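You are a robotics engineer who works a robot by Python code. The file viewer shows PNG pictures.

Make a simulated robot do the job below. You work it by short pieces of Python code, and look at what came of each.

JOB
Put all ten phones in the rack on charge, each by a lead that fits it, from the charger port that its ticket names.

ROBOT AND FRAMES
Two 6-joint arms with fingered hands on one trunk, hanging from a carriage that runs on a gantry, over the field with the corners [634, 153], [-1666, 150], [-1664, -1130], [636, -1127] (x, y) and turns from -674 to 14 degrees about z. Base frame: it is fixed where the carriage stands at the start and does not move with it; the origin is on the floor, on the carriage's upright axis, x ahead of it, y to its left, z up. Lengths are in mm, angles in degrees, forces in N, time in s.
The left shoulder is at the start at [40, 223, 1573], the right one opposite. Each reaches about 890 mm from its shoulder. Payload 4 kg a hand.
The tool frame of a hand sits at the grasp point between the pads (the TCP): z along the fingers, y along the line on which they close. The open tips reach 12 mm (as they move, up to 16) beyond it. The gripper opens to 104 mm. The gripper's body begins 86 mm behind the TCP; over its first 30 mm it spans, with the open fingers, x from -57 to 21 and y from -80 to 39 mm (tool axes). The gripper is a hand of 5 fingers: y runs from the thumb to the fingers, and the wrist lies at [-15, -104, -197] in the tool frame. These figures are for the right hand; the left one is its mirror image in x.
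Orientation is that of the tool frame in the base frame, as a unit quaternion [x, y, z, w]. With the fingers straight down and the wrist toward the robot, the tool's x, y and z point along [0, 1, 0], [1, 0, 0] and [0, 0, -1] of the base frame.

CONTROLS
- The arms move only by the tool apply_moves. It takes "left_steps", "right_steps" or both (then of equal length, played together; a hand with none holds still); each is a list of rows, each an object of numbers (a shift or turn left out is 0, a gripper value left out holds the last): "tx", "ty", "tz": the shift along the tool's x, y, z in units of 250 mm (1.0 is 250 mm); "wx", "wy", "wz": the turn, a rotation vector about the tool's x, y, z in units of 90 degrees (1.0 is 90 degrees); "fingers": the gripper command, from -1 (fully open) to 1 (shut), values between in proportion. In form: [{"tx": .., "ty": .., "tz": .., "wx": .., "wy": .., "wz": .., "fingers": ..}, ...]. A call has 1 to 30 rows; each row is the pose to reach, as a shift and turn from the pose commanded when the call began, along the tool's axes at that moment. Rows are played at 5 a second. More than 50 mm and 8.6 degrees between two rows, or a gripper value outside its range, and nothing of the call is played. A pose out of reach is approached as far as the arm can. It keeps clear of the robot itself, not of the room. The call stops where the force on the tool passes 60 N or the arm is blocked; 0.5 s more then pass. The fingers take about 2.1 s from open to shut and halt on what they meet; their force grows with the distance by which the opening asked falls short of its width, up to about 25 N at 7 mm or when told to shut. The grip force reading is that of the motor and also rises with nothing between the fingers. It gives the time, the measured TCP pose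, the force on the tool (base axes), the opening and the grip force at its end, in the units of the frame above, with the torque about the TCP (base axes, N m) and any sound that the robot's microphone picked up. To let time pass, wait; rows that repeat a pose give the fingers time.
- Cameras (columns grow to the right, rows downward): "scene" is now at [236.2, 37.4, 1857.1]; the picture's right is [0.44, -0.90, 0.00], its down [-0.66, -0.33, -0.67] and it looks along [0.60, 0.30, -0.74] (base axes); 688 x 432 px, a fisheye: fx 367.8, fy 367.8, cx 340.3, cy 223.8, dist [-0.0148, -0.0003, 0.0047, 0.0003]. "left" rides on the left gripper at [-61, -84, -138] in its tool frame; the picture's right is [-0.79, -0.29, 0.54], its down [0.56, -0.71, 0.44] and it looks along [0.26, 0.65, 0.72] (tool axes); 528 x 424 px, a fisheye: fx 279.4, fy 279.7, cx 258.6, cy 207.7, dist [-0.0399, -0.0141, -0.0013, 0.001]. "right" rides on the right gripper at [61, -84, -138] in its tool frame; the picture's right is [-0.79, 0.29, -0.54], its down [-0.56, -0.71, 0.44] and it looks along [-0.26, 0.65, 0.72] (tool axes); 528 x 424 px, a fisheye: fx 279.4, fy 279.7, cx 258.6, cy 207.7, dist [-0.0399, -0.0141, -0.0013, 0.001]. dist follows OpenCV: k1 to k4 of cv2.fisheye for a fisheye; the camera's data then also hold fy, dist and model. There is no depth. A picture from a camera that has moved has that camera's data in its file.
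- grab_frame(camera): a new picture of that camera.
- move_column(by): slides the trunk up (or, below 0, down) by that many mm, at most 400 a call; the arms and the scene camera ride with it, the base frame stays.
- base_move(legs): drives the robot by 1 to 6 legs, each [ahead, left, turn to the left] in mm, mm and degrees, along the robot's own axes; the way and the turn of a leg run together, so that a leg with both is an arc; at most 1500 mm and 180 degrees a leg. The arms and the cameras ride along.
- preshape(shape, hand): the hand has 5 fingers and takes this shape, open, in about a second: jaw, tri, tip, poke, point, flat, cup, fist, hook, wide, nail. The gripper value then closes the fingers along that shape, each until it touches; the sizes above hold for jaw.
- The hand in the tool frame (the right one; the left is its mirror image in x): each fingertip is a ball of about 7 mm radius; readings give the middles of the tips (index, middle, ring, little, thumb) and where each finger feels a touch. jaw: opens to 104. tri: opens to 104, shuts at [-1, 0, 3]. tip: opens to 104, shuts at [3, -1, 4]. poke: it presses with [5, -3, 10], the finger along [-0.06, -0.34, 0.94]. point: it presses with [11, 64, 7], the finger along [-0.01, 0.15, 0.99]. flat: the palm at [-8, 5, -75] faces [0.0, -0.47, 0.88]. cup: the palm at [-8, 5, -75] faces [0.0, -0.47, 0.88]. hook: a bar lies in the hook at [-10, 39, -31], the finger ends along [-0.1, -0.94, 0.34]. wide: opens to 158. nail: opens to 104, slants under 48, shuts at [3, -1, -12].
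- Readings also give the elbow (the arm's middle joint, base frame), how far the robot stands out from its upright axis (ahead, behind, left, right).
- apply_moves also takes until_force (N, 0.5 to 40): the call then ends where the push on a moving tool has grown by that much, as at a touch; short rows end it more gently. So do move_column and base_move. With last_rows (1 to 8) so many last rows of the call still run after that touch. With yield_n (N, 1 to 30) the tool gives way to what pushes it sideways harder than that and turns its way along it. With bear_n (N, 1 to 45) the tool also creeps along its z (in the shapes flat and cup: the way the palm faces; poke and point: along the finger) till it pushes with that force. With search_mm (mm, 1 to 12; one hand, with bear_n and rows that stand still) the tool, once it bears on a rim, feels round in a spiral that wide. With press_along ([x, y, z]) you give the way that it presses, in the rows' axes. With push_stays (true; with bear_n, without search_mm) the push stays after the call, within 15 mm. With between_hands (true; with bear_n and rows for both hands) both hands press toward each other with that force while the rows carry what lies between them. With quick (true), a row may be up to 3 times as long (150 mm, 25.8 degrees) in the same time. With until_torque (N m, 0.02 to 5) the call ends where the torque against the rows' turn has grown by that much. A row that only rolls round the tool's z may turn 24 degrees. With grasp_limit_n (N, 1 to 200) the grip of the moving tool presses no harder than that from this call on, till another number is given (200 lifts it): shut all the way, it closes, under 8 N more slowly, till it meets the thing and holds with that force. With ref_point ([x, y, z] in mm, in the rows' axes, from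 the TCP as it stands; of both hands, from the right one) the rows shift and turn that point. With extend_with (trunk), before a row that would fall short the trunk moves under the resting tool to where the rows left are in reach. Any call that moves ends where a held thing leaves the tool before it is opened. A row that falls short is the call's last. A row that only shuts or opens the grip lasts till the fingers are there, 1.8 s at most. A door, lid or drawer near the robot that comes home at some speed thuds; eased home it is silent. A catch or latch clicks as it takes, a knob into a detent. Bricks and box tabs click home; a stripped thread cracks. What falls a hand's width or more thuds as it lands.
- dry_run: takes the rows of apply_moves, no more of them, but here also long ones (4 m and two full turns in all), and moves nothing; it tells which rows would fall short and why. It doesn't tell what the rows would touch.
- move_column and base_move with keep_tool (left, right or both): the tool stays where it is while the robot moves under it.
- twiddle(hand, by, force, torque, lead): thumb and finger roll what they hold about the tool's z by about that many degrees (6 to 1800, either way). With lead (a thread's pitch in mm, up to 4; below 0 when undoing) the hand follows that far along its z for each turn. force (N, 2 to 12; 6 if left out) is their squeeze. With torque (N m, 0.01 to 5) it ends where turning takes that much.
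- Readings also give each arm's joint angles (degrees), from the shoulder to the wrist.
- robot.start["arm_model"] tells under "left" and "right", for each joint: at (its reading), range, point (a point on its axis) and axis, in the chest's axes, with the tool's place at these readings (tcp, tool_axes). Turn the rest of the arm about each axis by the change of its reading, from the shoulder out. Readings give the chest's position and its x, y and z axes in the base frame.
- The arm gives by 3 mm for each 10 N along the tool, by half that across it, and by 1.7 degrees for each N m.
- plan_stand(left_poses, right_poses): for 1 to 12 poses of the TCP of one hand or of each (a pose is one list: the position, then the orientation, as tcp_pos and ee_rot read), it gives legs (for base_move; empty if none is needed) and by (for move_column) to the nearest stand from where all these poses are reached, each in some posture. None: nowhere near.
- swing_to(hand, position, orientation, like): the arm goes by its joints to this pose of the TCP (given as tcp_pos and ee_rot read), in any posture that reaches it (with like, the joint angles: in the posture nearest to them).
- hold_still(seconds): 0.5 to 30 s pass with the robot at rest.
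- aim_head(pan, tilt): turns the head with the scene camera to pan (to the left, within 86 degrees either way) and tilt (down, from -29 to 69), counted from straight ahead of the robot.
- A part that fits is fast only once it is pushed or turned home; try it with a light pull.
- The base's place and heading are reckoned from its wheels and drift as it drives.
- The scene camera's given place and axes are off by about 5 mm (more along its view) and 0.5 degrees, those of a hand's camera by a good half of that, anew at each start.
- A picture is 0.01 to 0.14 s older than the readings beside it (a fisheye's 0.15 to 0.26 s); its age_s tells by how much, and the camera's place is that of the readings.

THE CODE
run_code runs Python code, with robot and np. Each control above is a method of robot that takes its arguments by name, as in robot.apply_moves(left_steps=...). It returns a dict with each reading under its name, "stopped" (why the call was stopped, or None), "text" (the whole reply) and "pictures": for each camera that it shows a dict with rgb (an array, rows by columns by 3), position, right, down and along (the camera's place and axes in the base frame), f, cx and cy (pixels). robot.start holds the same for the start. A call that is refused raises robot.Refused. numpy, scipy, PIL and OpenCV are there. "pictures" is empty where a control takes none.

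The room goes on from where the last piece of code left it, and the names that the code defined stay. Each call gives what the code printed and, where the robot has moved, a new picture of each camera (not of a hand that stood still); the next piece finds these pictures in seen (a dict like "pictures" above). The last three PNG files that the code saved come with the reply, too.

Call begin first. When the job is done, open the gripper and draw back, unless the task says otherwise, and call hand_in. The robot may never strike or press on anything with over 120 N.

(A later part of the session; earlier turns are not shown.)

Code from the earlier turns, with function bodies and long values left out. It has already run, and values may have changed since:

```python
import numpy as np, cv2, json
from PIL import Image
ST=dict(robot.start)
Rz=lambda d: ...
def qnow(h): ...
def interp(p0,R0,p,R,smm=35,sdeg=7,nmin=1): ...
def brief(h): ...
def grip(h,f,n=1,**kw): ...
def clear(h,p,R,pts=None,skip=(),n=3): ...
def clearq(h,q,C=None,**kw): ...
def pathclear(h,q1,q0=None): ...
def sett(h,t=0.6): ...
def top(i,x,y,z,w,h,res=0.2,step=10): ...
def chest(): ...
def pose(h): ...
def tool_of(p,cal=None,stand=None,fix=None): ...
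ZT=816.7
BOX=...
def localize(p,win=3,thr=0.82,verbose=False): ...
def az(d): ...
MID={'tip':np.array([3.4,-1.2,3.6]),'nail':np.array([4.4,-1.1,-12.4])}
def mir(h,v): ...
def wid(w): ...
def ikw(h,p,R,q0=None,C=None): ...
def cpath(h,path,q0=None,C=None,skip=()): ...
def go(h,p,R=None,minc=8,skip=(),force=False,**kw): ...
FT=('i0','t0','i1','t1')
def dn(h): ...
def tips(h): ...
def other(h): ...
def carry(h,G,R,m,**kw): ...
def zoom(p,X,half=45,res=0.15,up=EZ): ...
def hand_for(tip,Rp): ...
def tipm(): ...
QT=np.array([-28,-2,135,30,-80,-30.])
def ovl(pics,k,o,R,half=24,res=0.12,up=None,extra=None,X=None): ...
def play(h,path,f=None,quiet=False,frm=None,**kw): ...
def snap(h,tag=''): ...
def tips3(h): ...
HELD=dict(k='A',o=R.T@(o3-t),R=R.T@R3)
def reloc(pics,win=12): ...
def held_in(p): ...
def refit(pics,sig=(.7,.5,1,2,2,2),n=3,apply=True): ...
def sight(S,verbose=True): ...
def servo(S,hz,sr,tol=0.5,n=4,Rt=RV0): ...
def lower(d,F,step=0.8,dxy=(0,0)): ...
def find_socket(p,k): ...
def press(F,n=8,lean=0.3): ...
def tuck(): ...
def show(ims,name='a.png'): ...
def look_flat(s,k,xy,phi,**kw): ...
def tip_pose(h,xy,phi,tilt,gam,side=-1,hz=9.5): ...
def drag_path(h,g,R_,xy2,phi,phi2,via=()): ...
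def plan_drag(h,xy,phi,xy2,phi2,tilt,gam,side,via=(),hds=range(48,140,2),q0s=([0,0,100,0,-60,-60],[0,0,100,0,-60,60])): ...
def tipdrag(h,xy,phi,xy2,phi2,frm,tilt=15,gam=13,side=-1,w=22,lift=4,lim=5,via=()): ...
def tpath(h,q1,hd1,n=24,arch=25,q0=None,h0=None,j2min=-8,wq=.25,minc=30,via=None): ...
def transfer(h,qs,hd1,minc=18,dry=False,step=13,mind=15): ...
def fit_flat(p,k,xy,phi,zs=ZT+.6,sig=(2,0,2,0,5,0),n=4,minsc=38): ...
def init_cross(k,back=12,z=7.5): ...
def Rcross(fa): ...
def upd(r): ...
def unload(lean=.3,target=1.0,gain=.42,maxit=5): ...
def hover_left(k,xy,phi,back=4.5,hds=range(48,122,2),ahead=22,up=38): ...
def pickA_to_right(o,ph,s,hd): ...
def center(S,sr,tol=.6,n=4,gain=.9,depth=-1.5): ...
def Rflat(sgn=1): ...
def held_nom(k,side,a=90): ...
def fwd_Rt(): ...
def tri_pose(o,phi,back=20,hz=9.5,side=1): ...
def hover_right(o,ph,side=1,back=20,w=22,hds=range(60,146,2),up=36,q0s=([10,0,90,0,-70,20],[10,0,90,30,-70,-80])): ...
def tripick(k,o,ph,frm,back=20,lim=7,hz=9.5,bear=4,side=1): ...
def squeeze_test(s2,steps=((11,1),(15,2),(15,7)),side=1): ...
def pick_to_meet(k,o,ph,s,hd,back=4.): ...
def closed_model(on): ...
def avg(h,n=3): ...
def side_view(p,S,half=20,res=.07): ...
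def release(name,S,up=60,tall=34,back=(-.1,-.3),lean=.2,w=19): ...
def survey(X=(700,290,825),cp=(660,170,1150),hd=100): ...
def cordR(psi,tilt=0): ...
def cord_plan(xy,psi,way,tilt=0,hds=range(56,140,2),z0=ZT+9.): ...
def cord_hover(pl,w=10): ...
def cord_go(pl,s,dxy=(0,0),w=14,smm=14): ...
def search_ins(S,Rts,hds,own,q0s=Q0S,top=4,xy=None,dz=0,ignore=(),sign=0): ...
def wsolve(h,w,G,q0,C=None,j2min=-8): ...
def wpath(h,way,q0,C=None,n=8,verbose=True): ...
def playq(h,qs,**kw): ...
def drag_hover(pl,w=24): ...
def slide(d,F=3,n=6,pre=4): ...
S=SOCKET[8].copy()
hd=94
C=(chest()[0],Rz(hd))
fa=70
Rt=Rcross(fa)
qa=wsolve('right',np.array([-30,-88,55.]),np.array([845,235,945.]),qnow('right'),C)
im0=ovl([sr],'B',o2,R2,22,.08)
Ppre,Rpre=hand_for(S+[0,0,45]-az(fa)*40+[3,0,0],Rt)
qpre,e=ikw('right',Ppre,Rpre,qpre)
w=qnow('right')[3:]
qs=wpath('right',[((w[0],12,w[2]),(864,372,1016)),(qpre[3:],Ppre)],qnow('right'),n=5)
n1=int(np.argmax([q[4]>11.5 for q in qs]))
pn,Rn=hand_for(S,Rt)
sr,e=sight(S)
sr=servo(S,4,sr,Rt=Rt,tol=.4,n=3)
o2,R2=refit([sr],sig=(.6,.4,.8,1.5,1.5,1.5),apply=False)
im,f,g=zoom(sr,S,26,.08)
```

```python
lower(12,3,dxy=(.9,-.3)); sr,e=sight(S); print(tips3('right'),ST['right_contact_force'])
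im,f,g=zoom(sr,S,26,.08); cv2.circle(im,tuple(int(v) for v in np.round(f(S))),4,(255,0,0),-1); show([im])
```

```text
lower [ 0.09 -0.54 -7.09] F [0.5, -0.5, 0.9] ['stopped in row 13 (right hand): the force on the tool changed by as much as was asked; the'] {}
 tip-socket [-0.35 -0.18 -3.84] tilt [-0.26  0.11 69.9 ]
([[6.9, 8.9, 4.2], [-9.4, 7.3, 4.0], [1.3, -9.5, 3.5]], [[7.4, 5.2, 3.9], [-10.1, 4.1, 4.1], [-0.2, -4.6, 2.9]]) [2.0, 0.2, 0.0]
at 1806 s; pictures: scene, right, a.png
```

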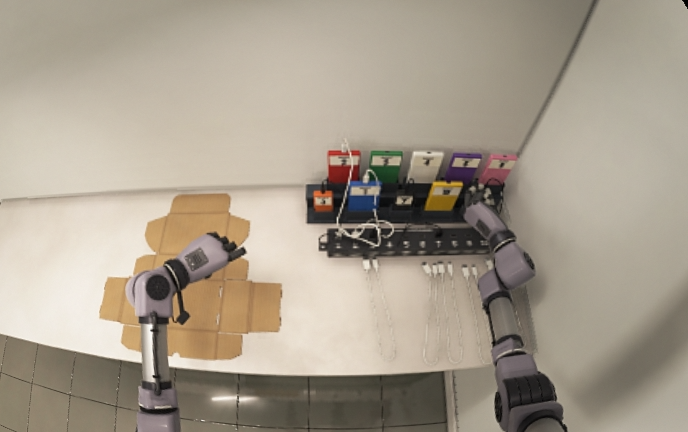

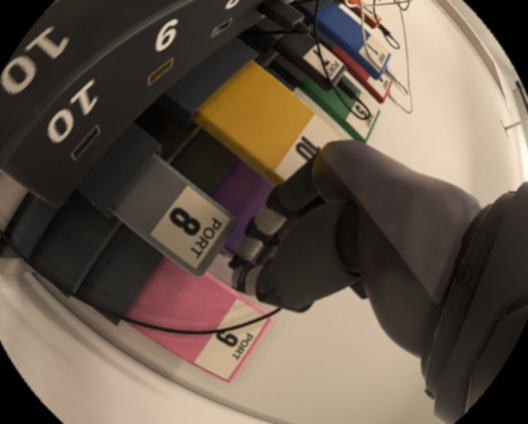

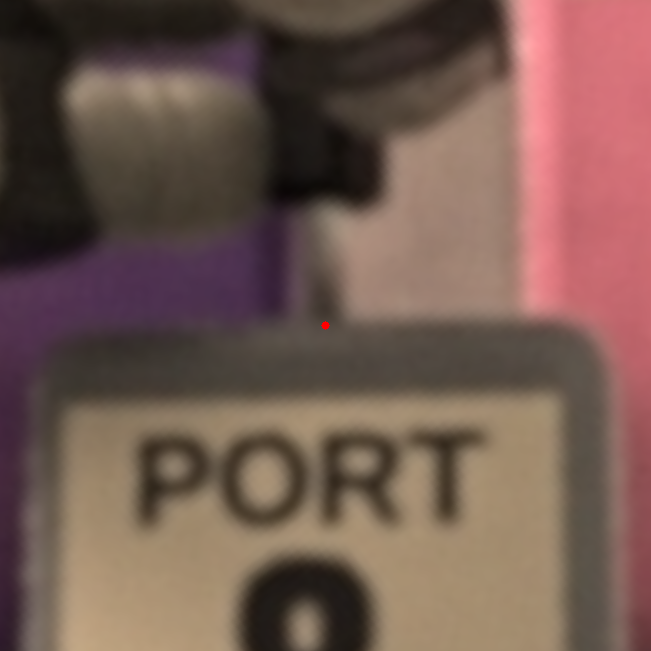

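```python
def zS(sr,half=18,res=.08):
    im,f,g=zoom(sr,S,half,res); cv2.circle(im,tuple(int(v) for v in np.round(f(S))),3,(255,0,0),-1); return im
press(14,lean=.2); sr,e=sight(S); print(tips3('right'),ST['right_contact_force']); im0=zS(sr)
assert e[2]<-9
unload(.25); grip('right',wid(15),2); sr,e=sight(S)
sr=servo(S,-6.5,sr,Rt=Rt,tol=.6,n=2); print(ST['right_touch']); im1=zS(sr); show([im0,im1])
```

```text
press 14 [-0.41  0.07 -5.3 ] F [-1.9, -1.4, 13.9] []
 tip-socket [-0.77  0.59 -9.97] tilt [ 0.49 -0.18 70.17]
([[5.9, 9.4, 3.2], [-9.7, 8.3, 2.6], [0.2, -9.8, 2.8]], [[7.3, 4.4, 4.3], [-9.7, 3.9, 2.7], [-0.8, -3.7, 2.4]]) [-2.4, -1.7, 14.2]
 unloaded [-0.1  0.4  1.2] 3
 tip-socket [-0.13 -0.9  -9.33] tilt [-0.38  0.31 69.96]
 tip-socket [-0.04  0.09 -6.31] tilt [ 0.15 -0.18 69.91]
None
at 1815 s; pictures: scene, right, a.png
```

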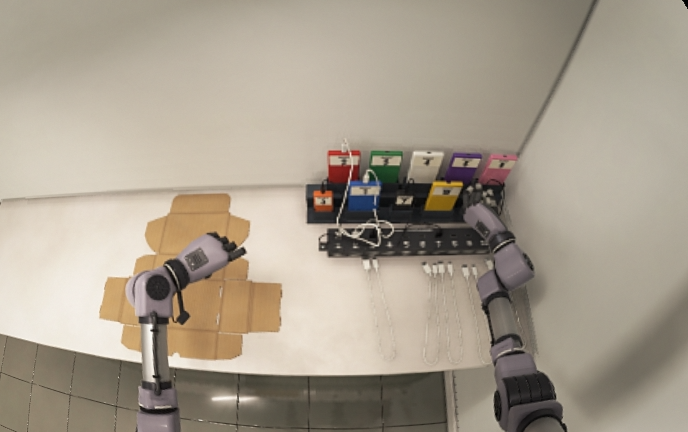

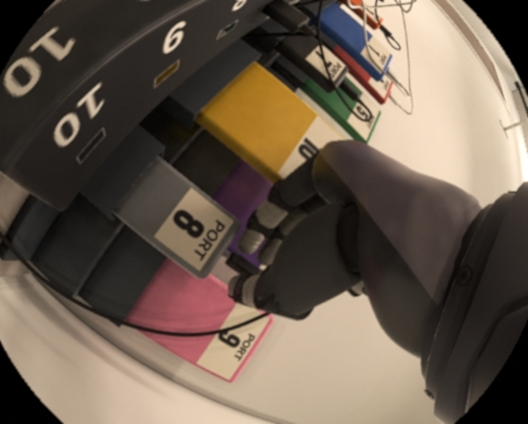

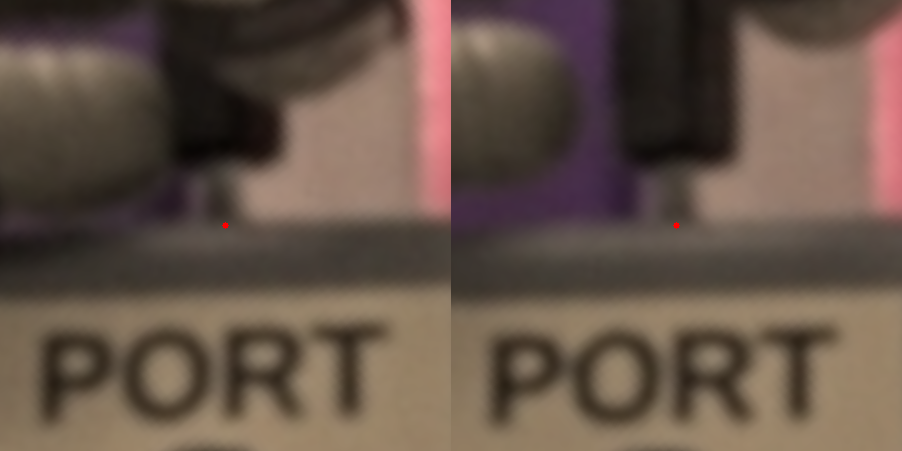

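```python
sr=servo(S,-3.5,sr,Rt=Rt,tol=.7,n=1)
grip('right',1,5,grasp_limit_n=17); sett('right',.5); print(tips3('right'))
press(18,lean=.22); sr,e=sight(S); print(tips3('right'),ST['right_contact_force']); show([zS(sr)])
```

```text
tip-socket [ 0.85  0.13 -3.75] tilt [ 0.17 -0.16 69.92]
([[6.1, 11.4, 4.3], [-10.2, 8.8, 3.9], [0.2, -8.0, 2.2]], [[7.0, 5.8, 2.6], [-7.9, 5.4, 2.7], [-1.5, -3.1, 2.9]])
 !! heard snap at 1820.4
 press 18 [-1.72  0.26 -6.79] F [-1.3, -1.2, 18.6] ['heard: snap']
 tip-socket [  0.13   0.69 -10.24] tilt [ 1.09 -0.4  70.33]
([[6.1, 9.8, 3.1], [-10.2, 8.8, 3.9], [-1.7, -8.9, 1.7]], [[13.4, 20.0, -7.1], [-10.1, 4.3, 2.7], [-2.1, -4.6, 2.5]]) [-0.8, -1.6, 16.5]
at 1821 s; pictures: scene, right, a.png
```

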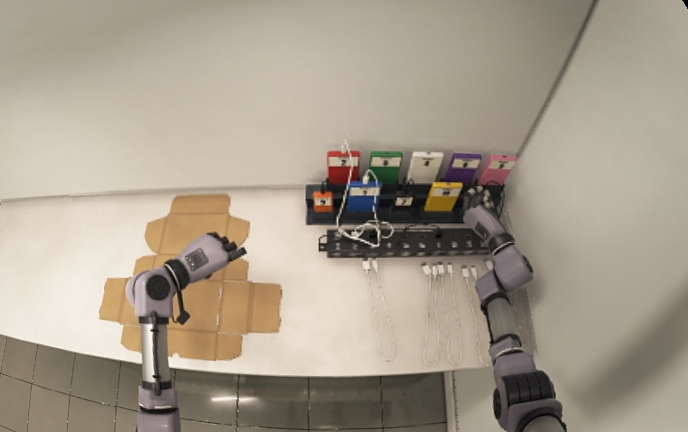

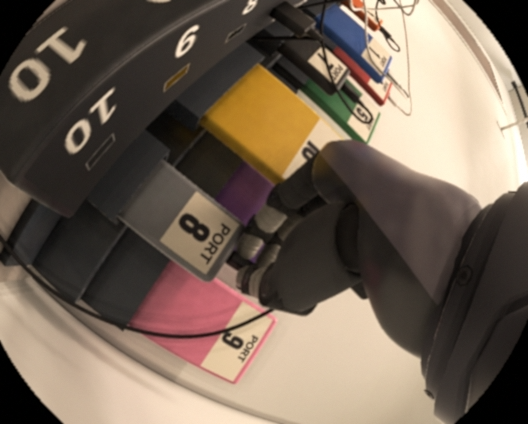

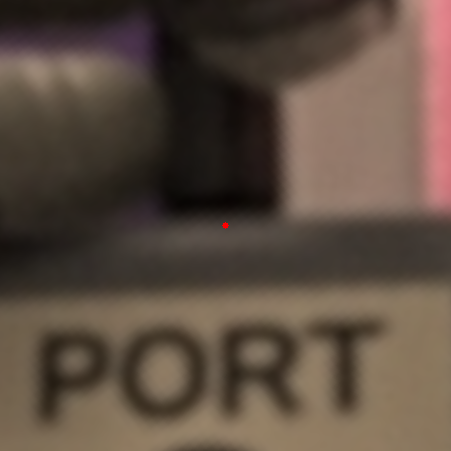

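```python
unload(.2); grip('right',wid(17),2); sr,e=sight(S); im=zS(sr)
BOX['B8']=[[S[0]-5,S[1]-5,S[2]],[S[0]+5,S[1]+5,S[2]+42]]
p,R=pose('right'); play('right',[(p-az(fa)*d+[x,0,z],R) for d,z,x in((5,2,0),(12,4,0),(22,8,1),(34,18,3),(48,32,4),(60,45,4))],until_force=4); sett('right',.5); print(brief('right'),ST['right_touch']); show([im])
```

```text
unloaded [ 0.  -0.1  0.4] 3
 tip-socket [ 0.16 -1.97 -9.25] tilt [ 0.03 -0.1  70.11]
right: p=[862.73 388.21 996.12] F=[1.2, 0.6, -0.1] w=16.7 gf=0.1 q=[  7.1  17.7  70.  -46.5  20.1 -31.7] stop=None None
at 1831 s; pictures: scene, right, a.png
```

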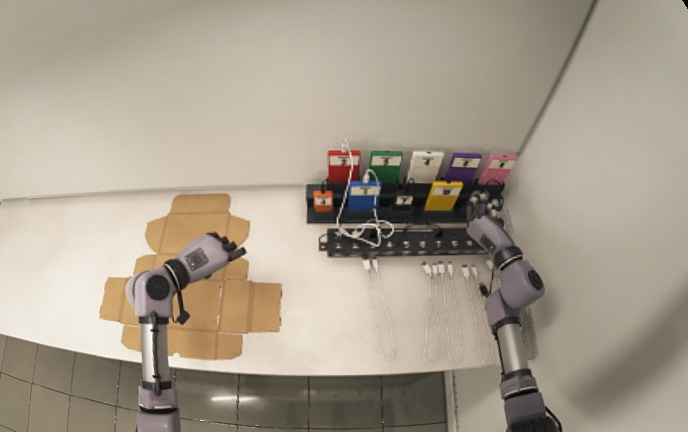

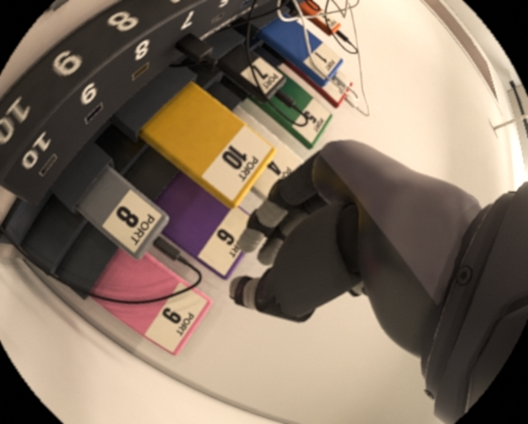

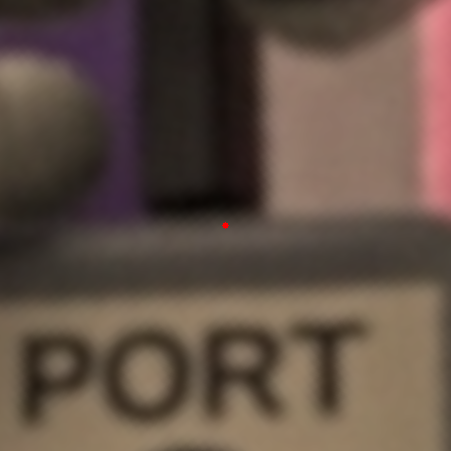

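```python
w=qnow('right')[3:]
qs=wpath('right',[((w[0],10,w[2]),(858,355,1012)),((w[0],-25,w[2]),(845,285,1015)),((-5,-80,0),(840,200,1010))],qnow('right'),n=5,verbose=False)
print(min(clearq('right',q)[0] for q in qs),min(q[1] for q in qs))
playq('right',qs)
s=survey(X=(890,250,820),cp=(800,130,1120),hd=94); print(brief('right'))
Image.fromarray(top(s,860,220,ZT+3,300,360,0.35,20)).save('a.png')
```

```text
(41, 'side', 'wrist') -2.775265954216916
 q [ -3.4  10.3 126.   -4.7 -79.9   0.2] aim [ -4.  10. 126.  -5. -80.   0.]
look right q [ -1.  23. 119.  10. -81.   8.] tcp [878. 217. 993.] cam [ 800.  130. 1120.] pix [175. 275.] [(60, 'side', 'el')]
 plan [[878, 217, 993]] (59, 'side', 'el') 457 j2 10
stand [-0.35 -0.    0.04] n [14] rms 0.33
right: p=[879.29 219.44 993.06] F=[-0.4, -0.6, -0.6] w=16.7 gf=0.1 q=[ -0.4  23.9 119.   11.4 -80.8   8. ] stop=None
at 1841 s; pictures: scene, right, a.png
```

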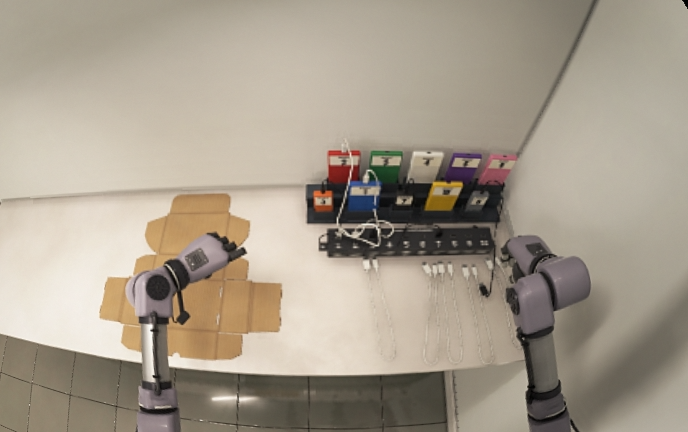

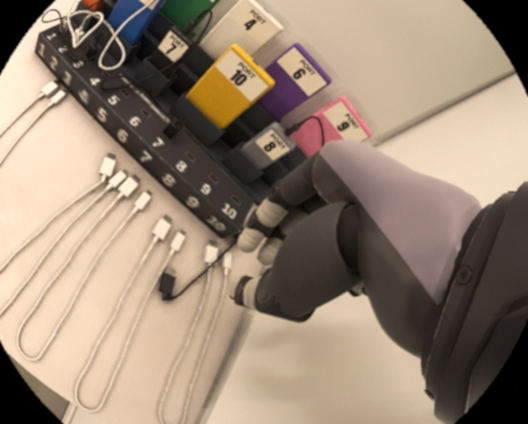

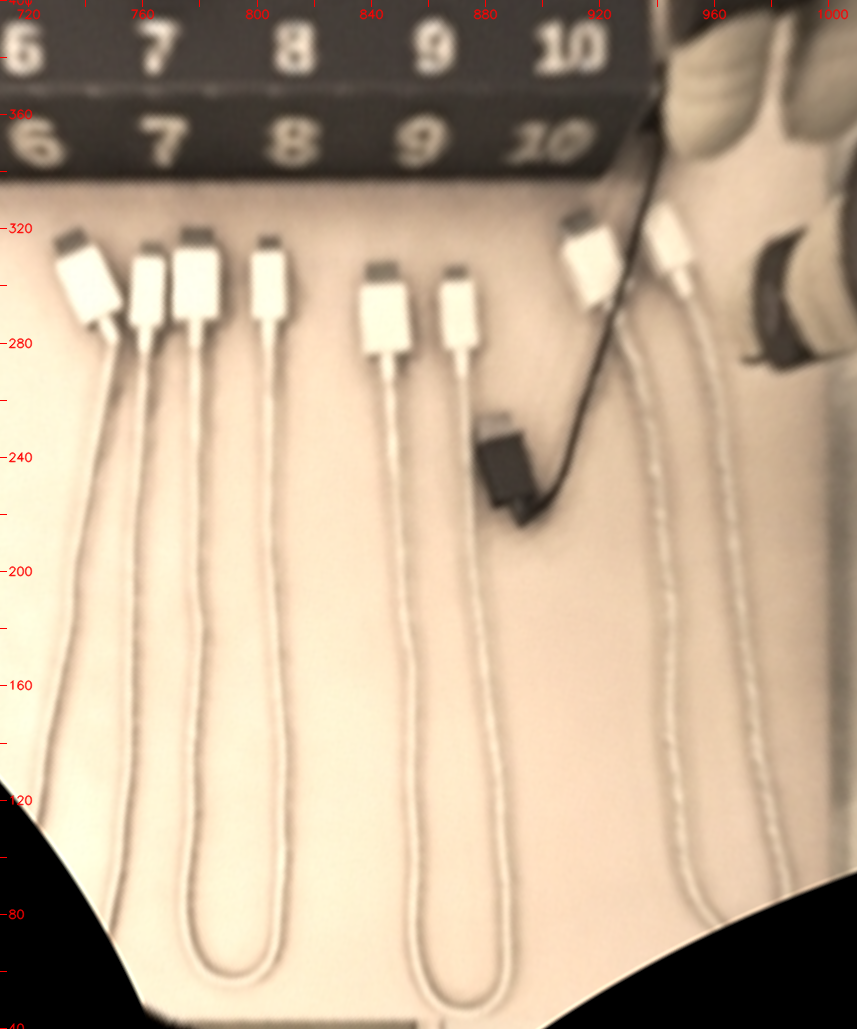

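```python
p,R=pose('right'); go('right',p+[-70,-20,0],R); print(pathclear('right',QT)); tuck()
for tilt in(15,25,32):
    print(tilt); pl=plan_drag('left',(590.5,297),92,(540,220),97,tilt,19,-1,via=[(585,270,3)],hds=range(48,100,2))
```

```text
(82, 'table', 't0')
15
 drag plan (np.float64(5.375512984139921), 54, array([-16.,   5., 118.,  13., -58., -32.])) [ -0.   6. 102.  19. -60. -39.] {'E': np.float64(0.2), 'j2': 4, 'mg': 27, 'cl': (13, 'chg', 'r'), 'q': array([-16.,   4., 110.,  14., -50., -35.])}
25
 drag plan (np.float64(8.566858890971783), 50, array([-24.,   4., 118.,   2., -45., -30.])) [ -8.   7. 106.  11. -48. -36.] {'E': np.float64(0.2), 'j2': 3, 'mg': 26, 'cl': (21, 'chg', 'r'), 'q': array([-23.,   3., 110.,   3., -37., -31.])}
32
 drag plan (np.float64(13.649908993466813), 48, array([-27.,   2., 117.,  -7., -35., -27.])) [-13.   7. 106.   4. -38. -35.] {'E': np.float64(0.2), 'j2': 2, 'mg': 25, 'cl': (27, 'chg', 'r'), 'q': array([-26.,   2., 107.,  -9., -27., -26.])}
at 1844 s; pictures: scene, right
```

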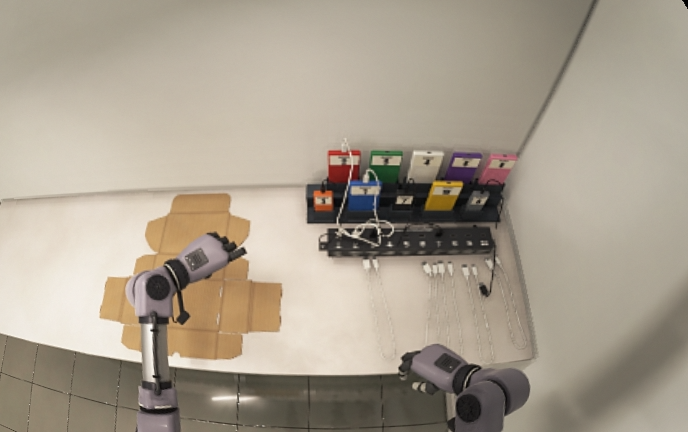

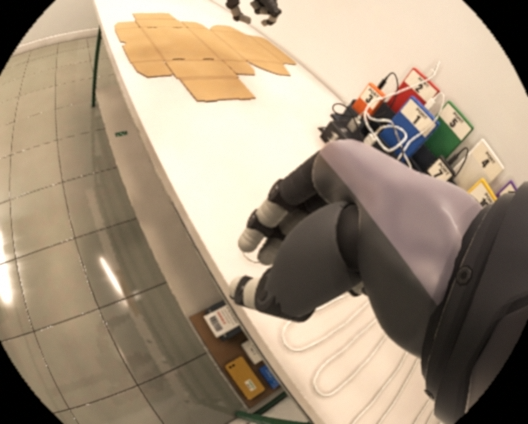

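```python
def drag_hover(pl,w=24,h='right'):
    hd,q,P,R=pl
    if ST[h+'_shape']!='tip': upd(robot.preshape(shape='tip',hand=h))
    grip(h,wid(w),2,grasp_limit_n=5); transfer(h,tpath(h,q,hd,arch=20),hd,step=25); sett(h,.6); s=snap(h)
    if not reloc([s]): reloc([s,snap(other(h))])
    return s
pl=plan_drag('left',(590.5,297),92,(540,220),97,25,19,-1,via=[(585,270,3)],hds=range(48,100,2))
s=drag_hover(pl,11,'left'); print(brief('left')); show([top(s,600,295,ZT+4,80,80,.12,10)])
```

```text
drag plan (np.float64(8.566858890971783), 50, array([-24.,   4., 118.,   2., -45., -30.])) [ -8.   7. 106.  11. -48. -36.] {'E': np.float64(0.2), 'j2': 3, 'mg': 26, 'cl': (21, 'chg', 'r'), 'q': array([-23.,   3., 110.,   3., -37., -31.])}
 plan [[249, 253, 934], [465, 318, 934], [404, 286, 904], [621, 290, 904], [591, 299, 876]] (31, 'chg', 'i0') 361 j2 7
stand [ 2.81 -1.34  0.07] n [6] rms 0.49
left: p=[587.38 297.79 876.81] F=[0.0, -0.8, -0.9] w=10.7 gf=0.1 q=[ -7.8   7.4 105.9  11.4 -47.5 -36.8] stop=None
at 1858 s; pictures: scene, right, left, a.png
```

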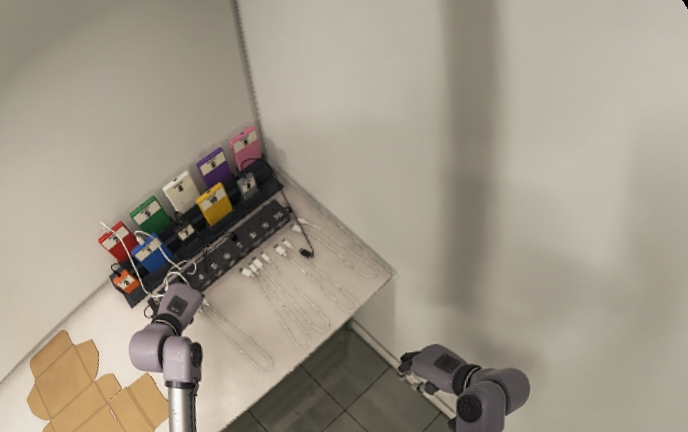

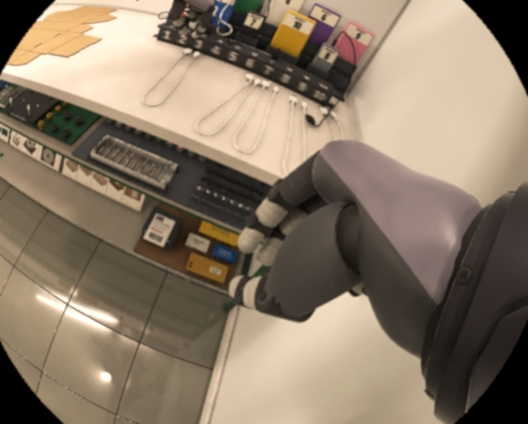

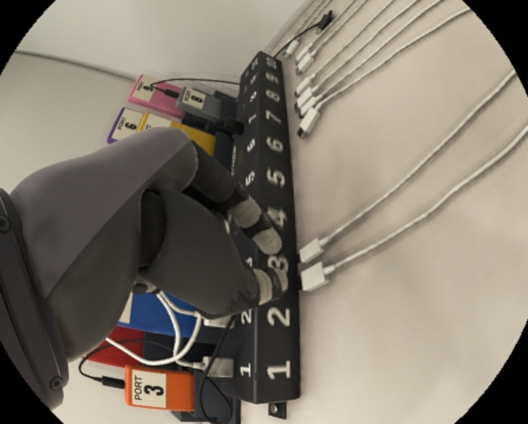

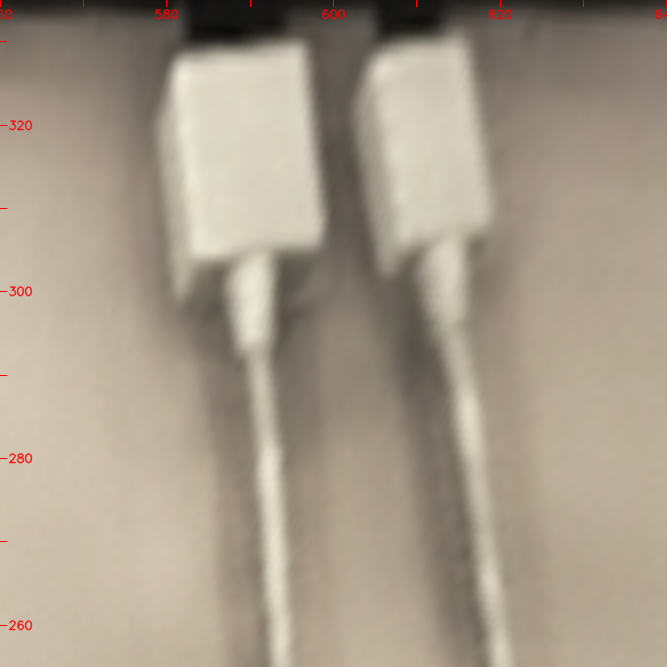

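```python
s1=tipdrag('left',(590.4,294.3),92,(540,205),97,tool_of(s),tilt=25,gam=19,side=-1,w=16,lift=3,via=[(588,270,0),(560,232,0)])
sett('left',.6); s=snap('left'); localize(s,3); show([zoom(s1,tool_of(s1)[0],35,.14)[0],top(s,570,240,ZT+4,160,180,.3,20)])
```

```text
down [1.59 0.6  0.5 ] True [None, None, None, None, [-3.8, -16.8, 12.4]]
 shut 0.0 5.2 ([[-6.6, 2.3, 3.9], [1.1, -4.2, 1.7]], None)
 at 0.0 [-0.5, -0.1, -0.4] None
at 1869 s; pictures: scene, left, a.png
```

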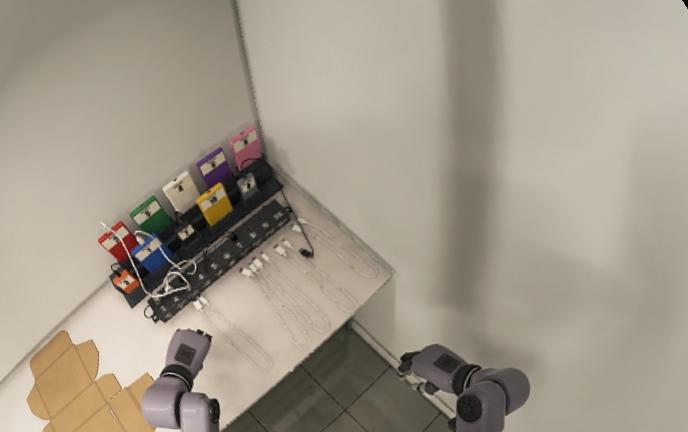

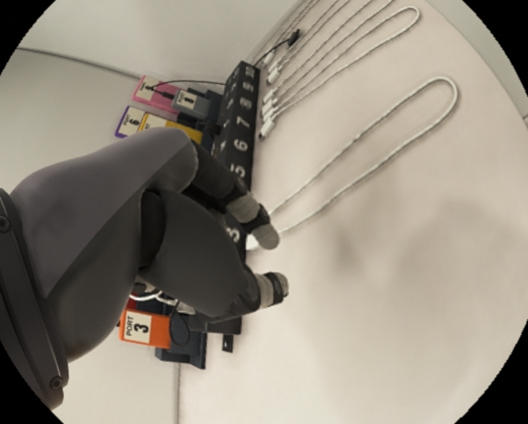

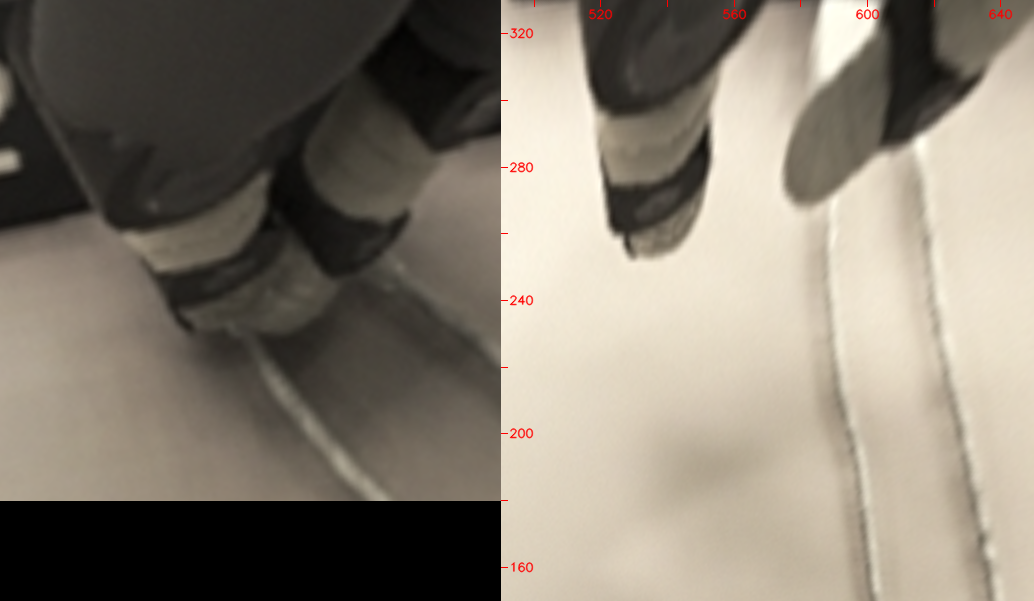

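```python
P,R=tip_pose('left',(588,300),92,28,13,-1); grip('left',wid(23),2)
go('left',P+[0,0,42],R,minc=10); sett('left',.6); s=snap('left'); localize(s,3); print(s['fix'],ST['left_fingertips'])
P2,_=tip_pose('left',(588,310),92,28,13,-1); print(clear('left',P2,R,skip=FT),clear('left',P2,R))
show([top(s,600,295,ZT+4,80,80,.12,10)])
```

```text
[-0.87 -0.92  1.12 -0.19 -0.14  0.18] [[-7.0, 17.4, 4.0], [9.9, -3.3, -47.0], [25.5, -7.2, -54.4], [42.0, -8.4, -62.1], [-0.3, -18.3, 3.6]]
[(12, 'chg', 'r'), (17, 'A3', 'l'), (28, 'A2', 'l')] [(0, 'table', 'i0'), (12, 'chg', 'r'), (17, 'A3', 'l')]
at 1872 s; pictures: scene, left, a.png
```

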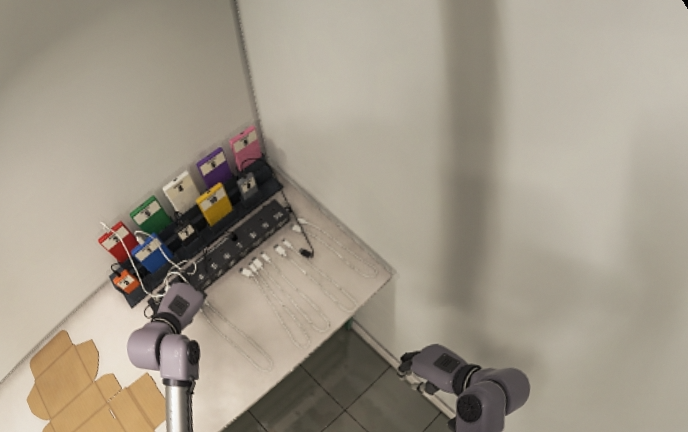

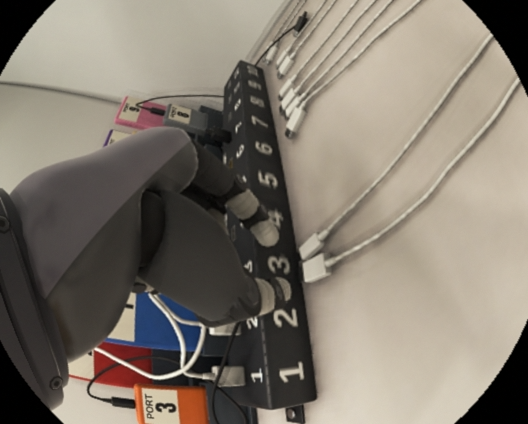

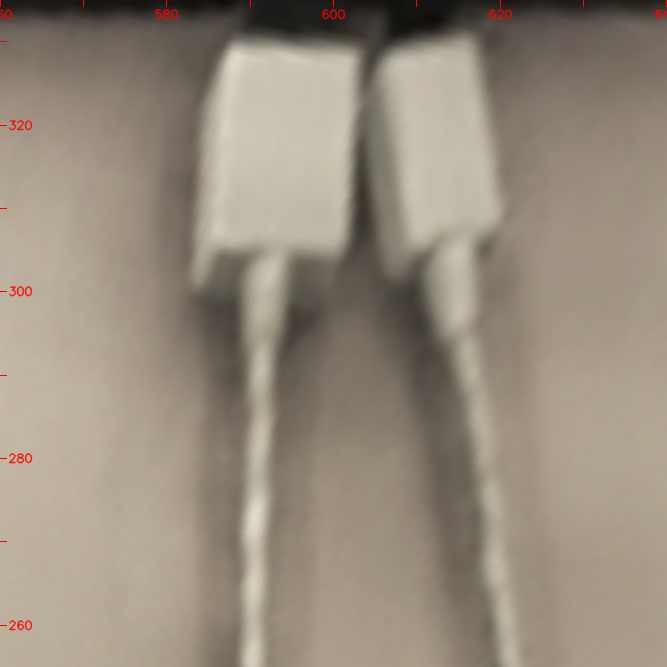

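```python
def ballpath(h,pts,R,frm,ball,z=ZT+8.8,F=3,smm=2.5,raise_=.5):
    "index ball to pts[0], down to the table, then along pts"
    P=np.r_[pts[0],z]-R@ball
    play(h,interp(*frm,P+[0,0,16],R,smm=12)+[(P+[0,0,6],R)]*2,frm=frm)
    p,R0=pose(h); play(h,interp(p,R0,p+[0,0,-10],R0,smm=1.2),until_force=1.8,quiet=True); dz=pose(h)[0]-P; print(' down',dz,ST[h+'_touch'])
    if dz[2]>3.5: raise Exception('stopped high')
    sett(h,.5); s=snap(h); f=localize(s,3); t,Rr=tool_of(s); b=t+Rr@ball; print(' ball',b); p,R0=pose(h); path=[]; a=p+[0,0,raise_]
    for q in pts[1:]:
        c=p+np.r_[np.array(q)-b[:2],raise_]; path+=interp(a,R0,c,R0,smm=smm); a=c
    r=play(h,path,until_force=F); print(brief(h),ST[h+'_touch']); sett(h,.5); s=snap(h); localize(s,3); return s
grip('left',wid(28),2); sett('left',.5); ball=np.array(ST['left_fingertips'][0]); print(ball)
s=ballpath('left',[(604,291),(603.5,295.5),(594,297),(596,304),(597,312),(587,313)],R,tool_of(s),ball)
show([top(s,590,305,ZT+4,80,80,.12,10)])
```

```text
[-7.5 20.1  3.2]
 down [0.27 2.31 1.72] [None, None, None, None, [-3.1, -24.4, 12.0]]
 ball [603.82 292.6  827.72]
  > ['stopped in row 8 (left hand): the force on the tool changed by as much as was asked; the commanded pose now li']
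left: p=[573.6  296.91 833.88] F=[1.9, -3.3, 2.9] w=26.5 gf=0.1 q=[ -9.2   9.5  99.7  18.1 -40.2 -48. ] stop=stopped in row 8 (left hand): the force on the tool changed by as much as was asked; the commanded pose now lies on the row's line, as far along as the tool got [[-4.2, 20.5, 10.0], None, None, None, None]
at 1879 s; pictures: scene, left, a.png
```

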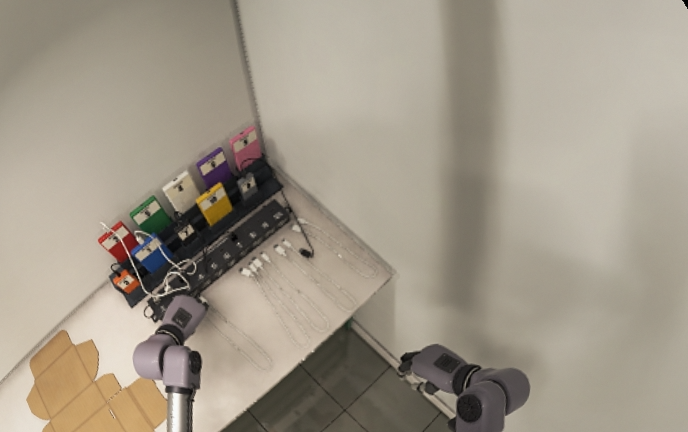

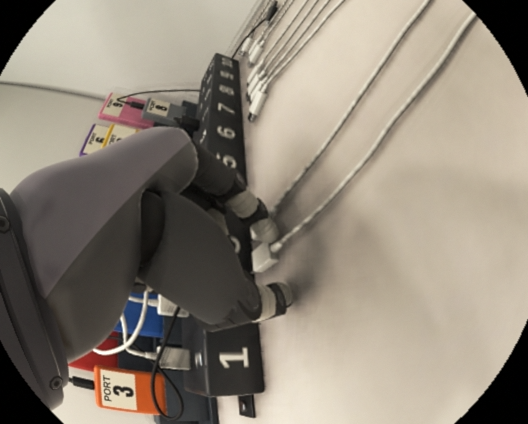

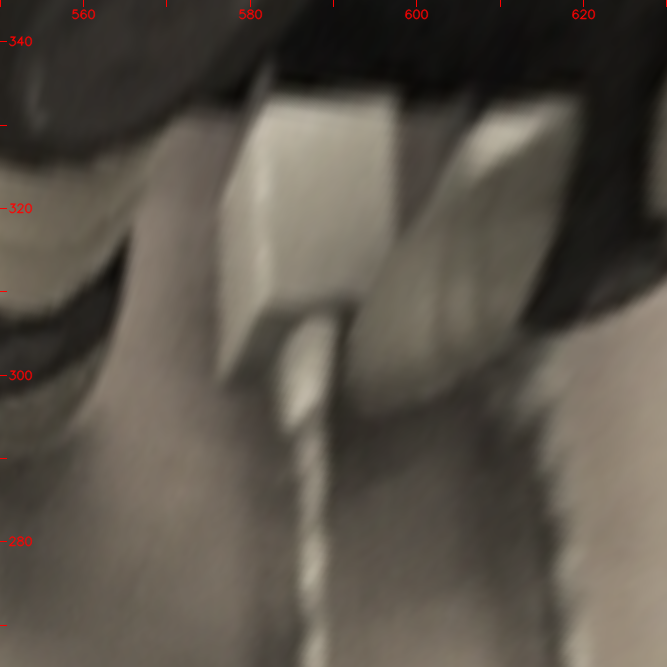

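```python
p,R0=pose('left'); play('left',[(p+d,R0) for d in([3,-4,2],[5,-6,10],[5,-8,25])]); grip('left',wid(22),2); sett('left',.5); s=snap('left'); localize(s,3)
o,ph,R2=look_flat(s,'A',(585,314),88,sig=(2,0,2,0,5,0),minsc=15)
```

```text
flat A [585.   324.47 821.2 ] 91.7 [-0.34 -0.76  3.67] [45.6 45.6 45.6 37.9]
at 1882 s; pictures: scene, left, a.png
```

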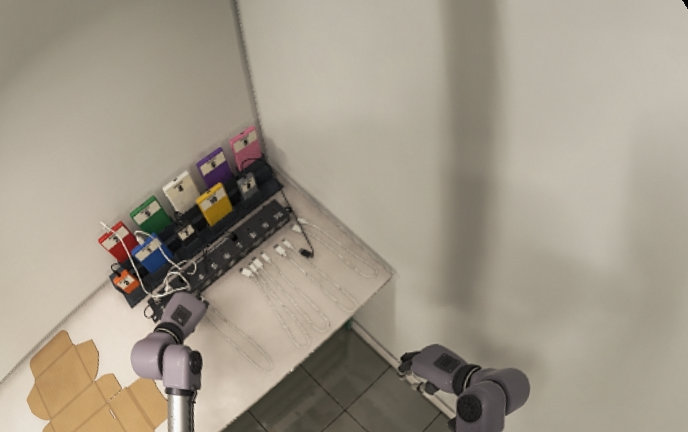

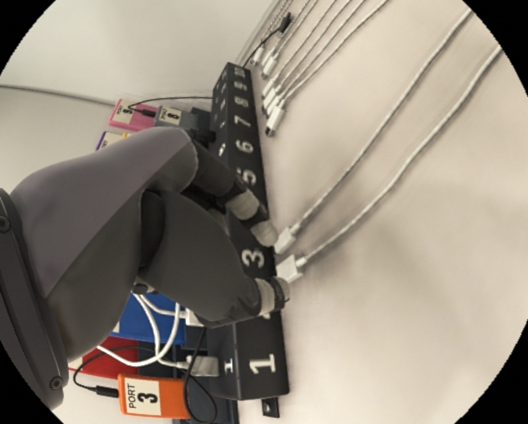

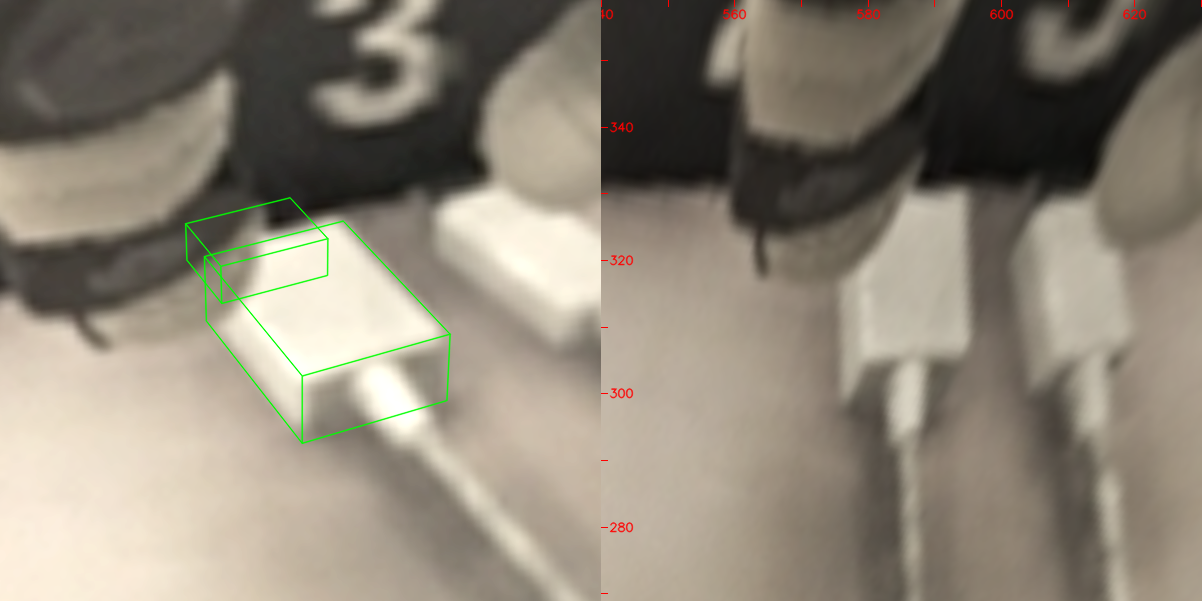

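```python
def tipdrag(h,xy,phi,xy2,phi2,frm,tilt=15,gam=13,side=-1,w=22,lift=4,lim=5,via=(),up=45):
    P,R=tip_pose(h,xy,phi,tilt,gam,side); mm=mir(h,MID['tip'])
    play(h,interp(*frm,P+[0,0,18],R,smm=12)+[(P+[0,0,7],R)]*2,frm=frm)
    p,R_=pose(h); play(h,interp(p,R_,p+[0,0,-12],R_,smm=1.5),until_force=1.8,quiet=True); dz=pose(h)[0]-P; print(' down',dz,ST['stopped'] is not None,ST[h+'_touch'])
    if dz[2]>4.5: raise Exception('stopped high')
    r=upd(robot.apply_moves(**{h+'_steps':[dict(fingers=1.0)]*6},grasp_limit_n=lim,bear_n=1.5,press_along=dn(h))); print(' shut',ST[h+'_grip_width'],ST[h+'_grip_force'],tips(h))
    s1=snap(h); p,R_=pose(h)
    if not ST[h+'_touch'] or ST[h+'_touch'][0] is None: show([zoom(s1,tool_of(s1)[0],35,.14)[0]]); raise Exception('empty pinch')
    path=drag_path(h,p+R_@mm+[0,0,lift+1],R_,xy2,phi,phi2,via)
    ck=cpath(h,path,skip=FT)
    if ck['E']>2 or ck['j2']<-11: raise Exception(f'drag refused {ck}')
    r=play(h,path+[(path[-1][0]-[0,0,lift-1],path[-1][1])]*2); print(' at',ST[h+'_grip_width'],ST[h+'_contact_force'],tips(h)[1]); grip(h,wid(w),3)
    p,R_=pose(h); play(h,[(p+[0,0,z],R_) for z in(6,16,32,up)]); return s1
s1=tipdrag('left',(583.2,306.5),92,(540,220),97,tool_of(s),tilt=28,gam=13,side=-1,w=24,lift=3,via=[(580,280,0),(558,245,0)])
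sett('left',.6); s=snap('left'); localize(s,3); show([zoom(s1,tool_of(s1)[0],35,.14)[0],top(s,570,240,ZT+4,160,180,.3,20)])
```

```text
down [-0.3   0.44  0.52] True [None, None, None, None, [-3.0, -22.3, 12.0]]
 shut 8.8 4.5 ([[-6.0, 11.2, 4.3], [0.9, -14.1, 3.4]], [[-6.0, 5.8, 5.8], [-1.6, -8.9, 5.6]])
 at 3.5 [0.6, -0.3, 4.7] [[-4.8, 2.1, 5.1], [-1.7, -9.7, 10.4]]
at 1895 s; pictures: scene, left, a.png
```

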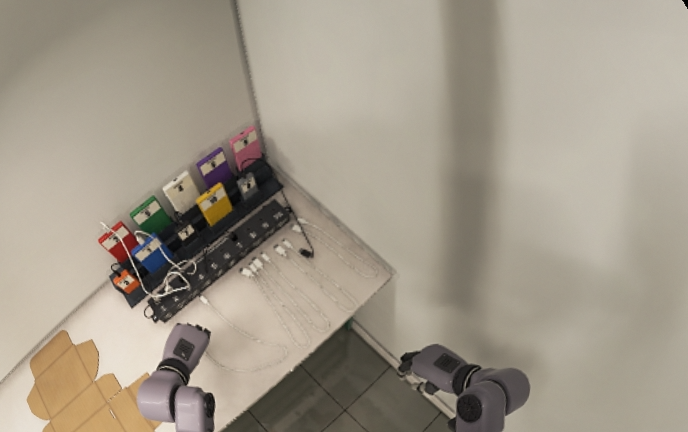

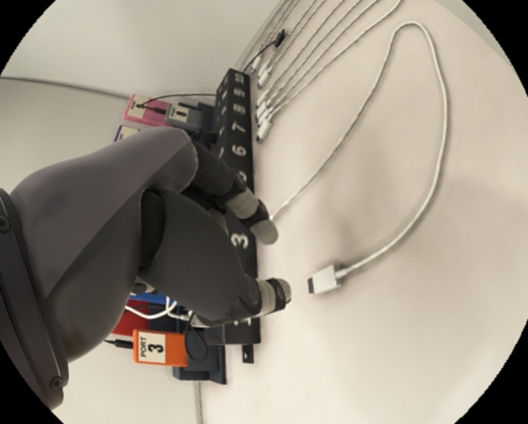

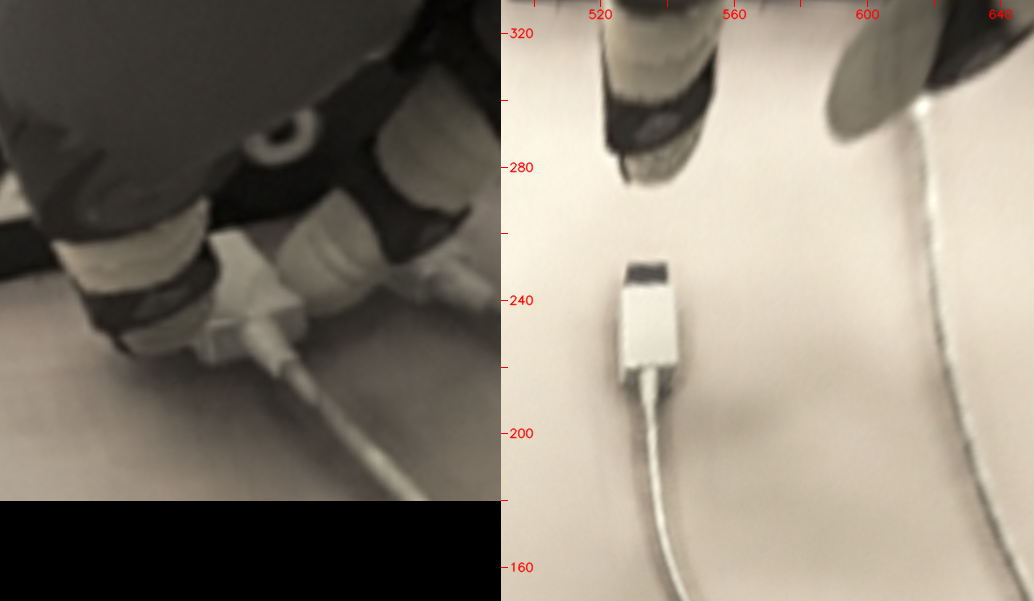

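```python
o,ph,R2=fit_flat(s,'A',(534,230),91,sig=(3,0,3,0,6,0),minsc=15); xy=(o-az(ph)*11.25)[:2]
s=hover_left('A',xy,ph); o,ph,R2=look_flat(s,'A',xy,ph,sig=(3,0,3,0,6,0),minsc=25)
```

```text
flat A [533.29 238.94 821.2 ] 91.9 [ 0.38 -2.3   0.87] [71.3 71.2 71.2 40.9]
 heading (np.float64(3.568144200795592), 68, array([ 10.,   2.,  91.,  31., -79., -54.])) [(18, 'table', 'm'), (30, 'chg', 'l'), (63, 'A1', 'l')] [(20, 'table', 'i0'), (27, 'chg', 'l'), (41, 'A2', 'l')]
 plan [[616, 236, 907], [461, 240, 907], [533, 261, 894]] (51, 'table', 'i0') 324 j2 2
stand [ 1.4  -0.66  0.12] n [5, 8] rms 0.22
 flat A [533.   240.78 821.2 ] 92.6 [0.09 1.85 0.71] [87.2 87.2 83.3 83.3]
at 1906 s; pictures: scene, right, left, a.png
```

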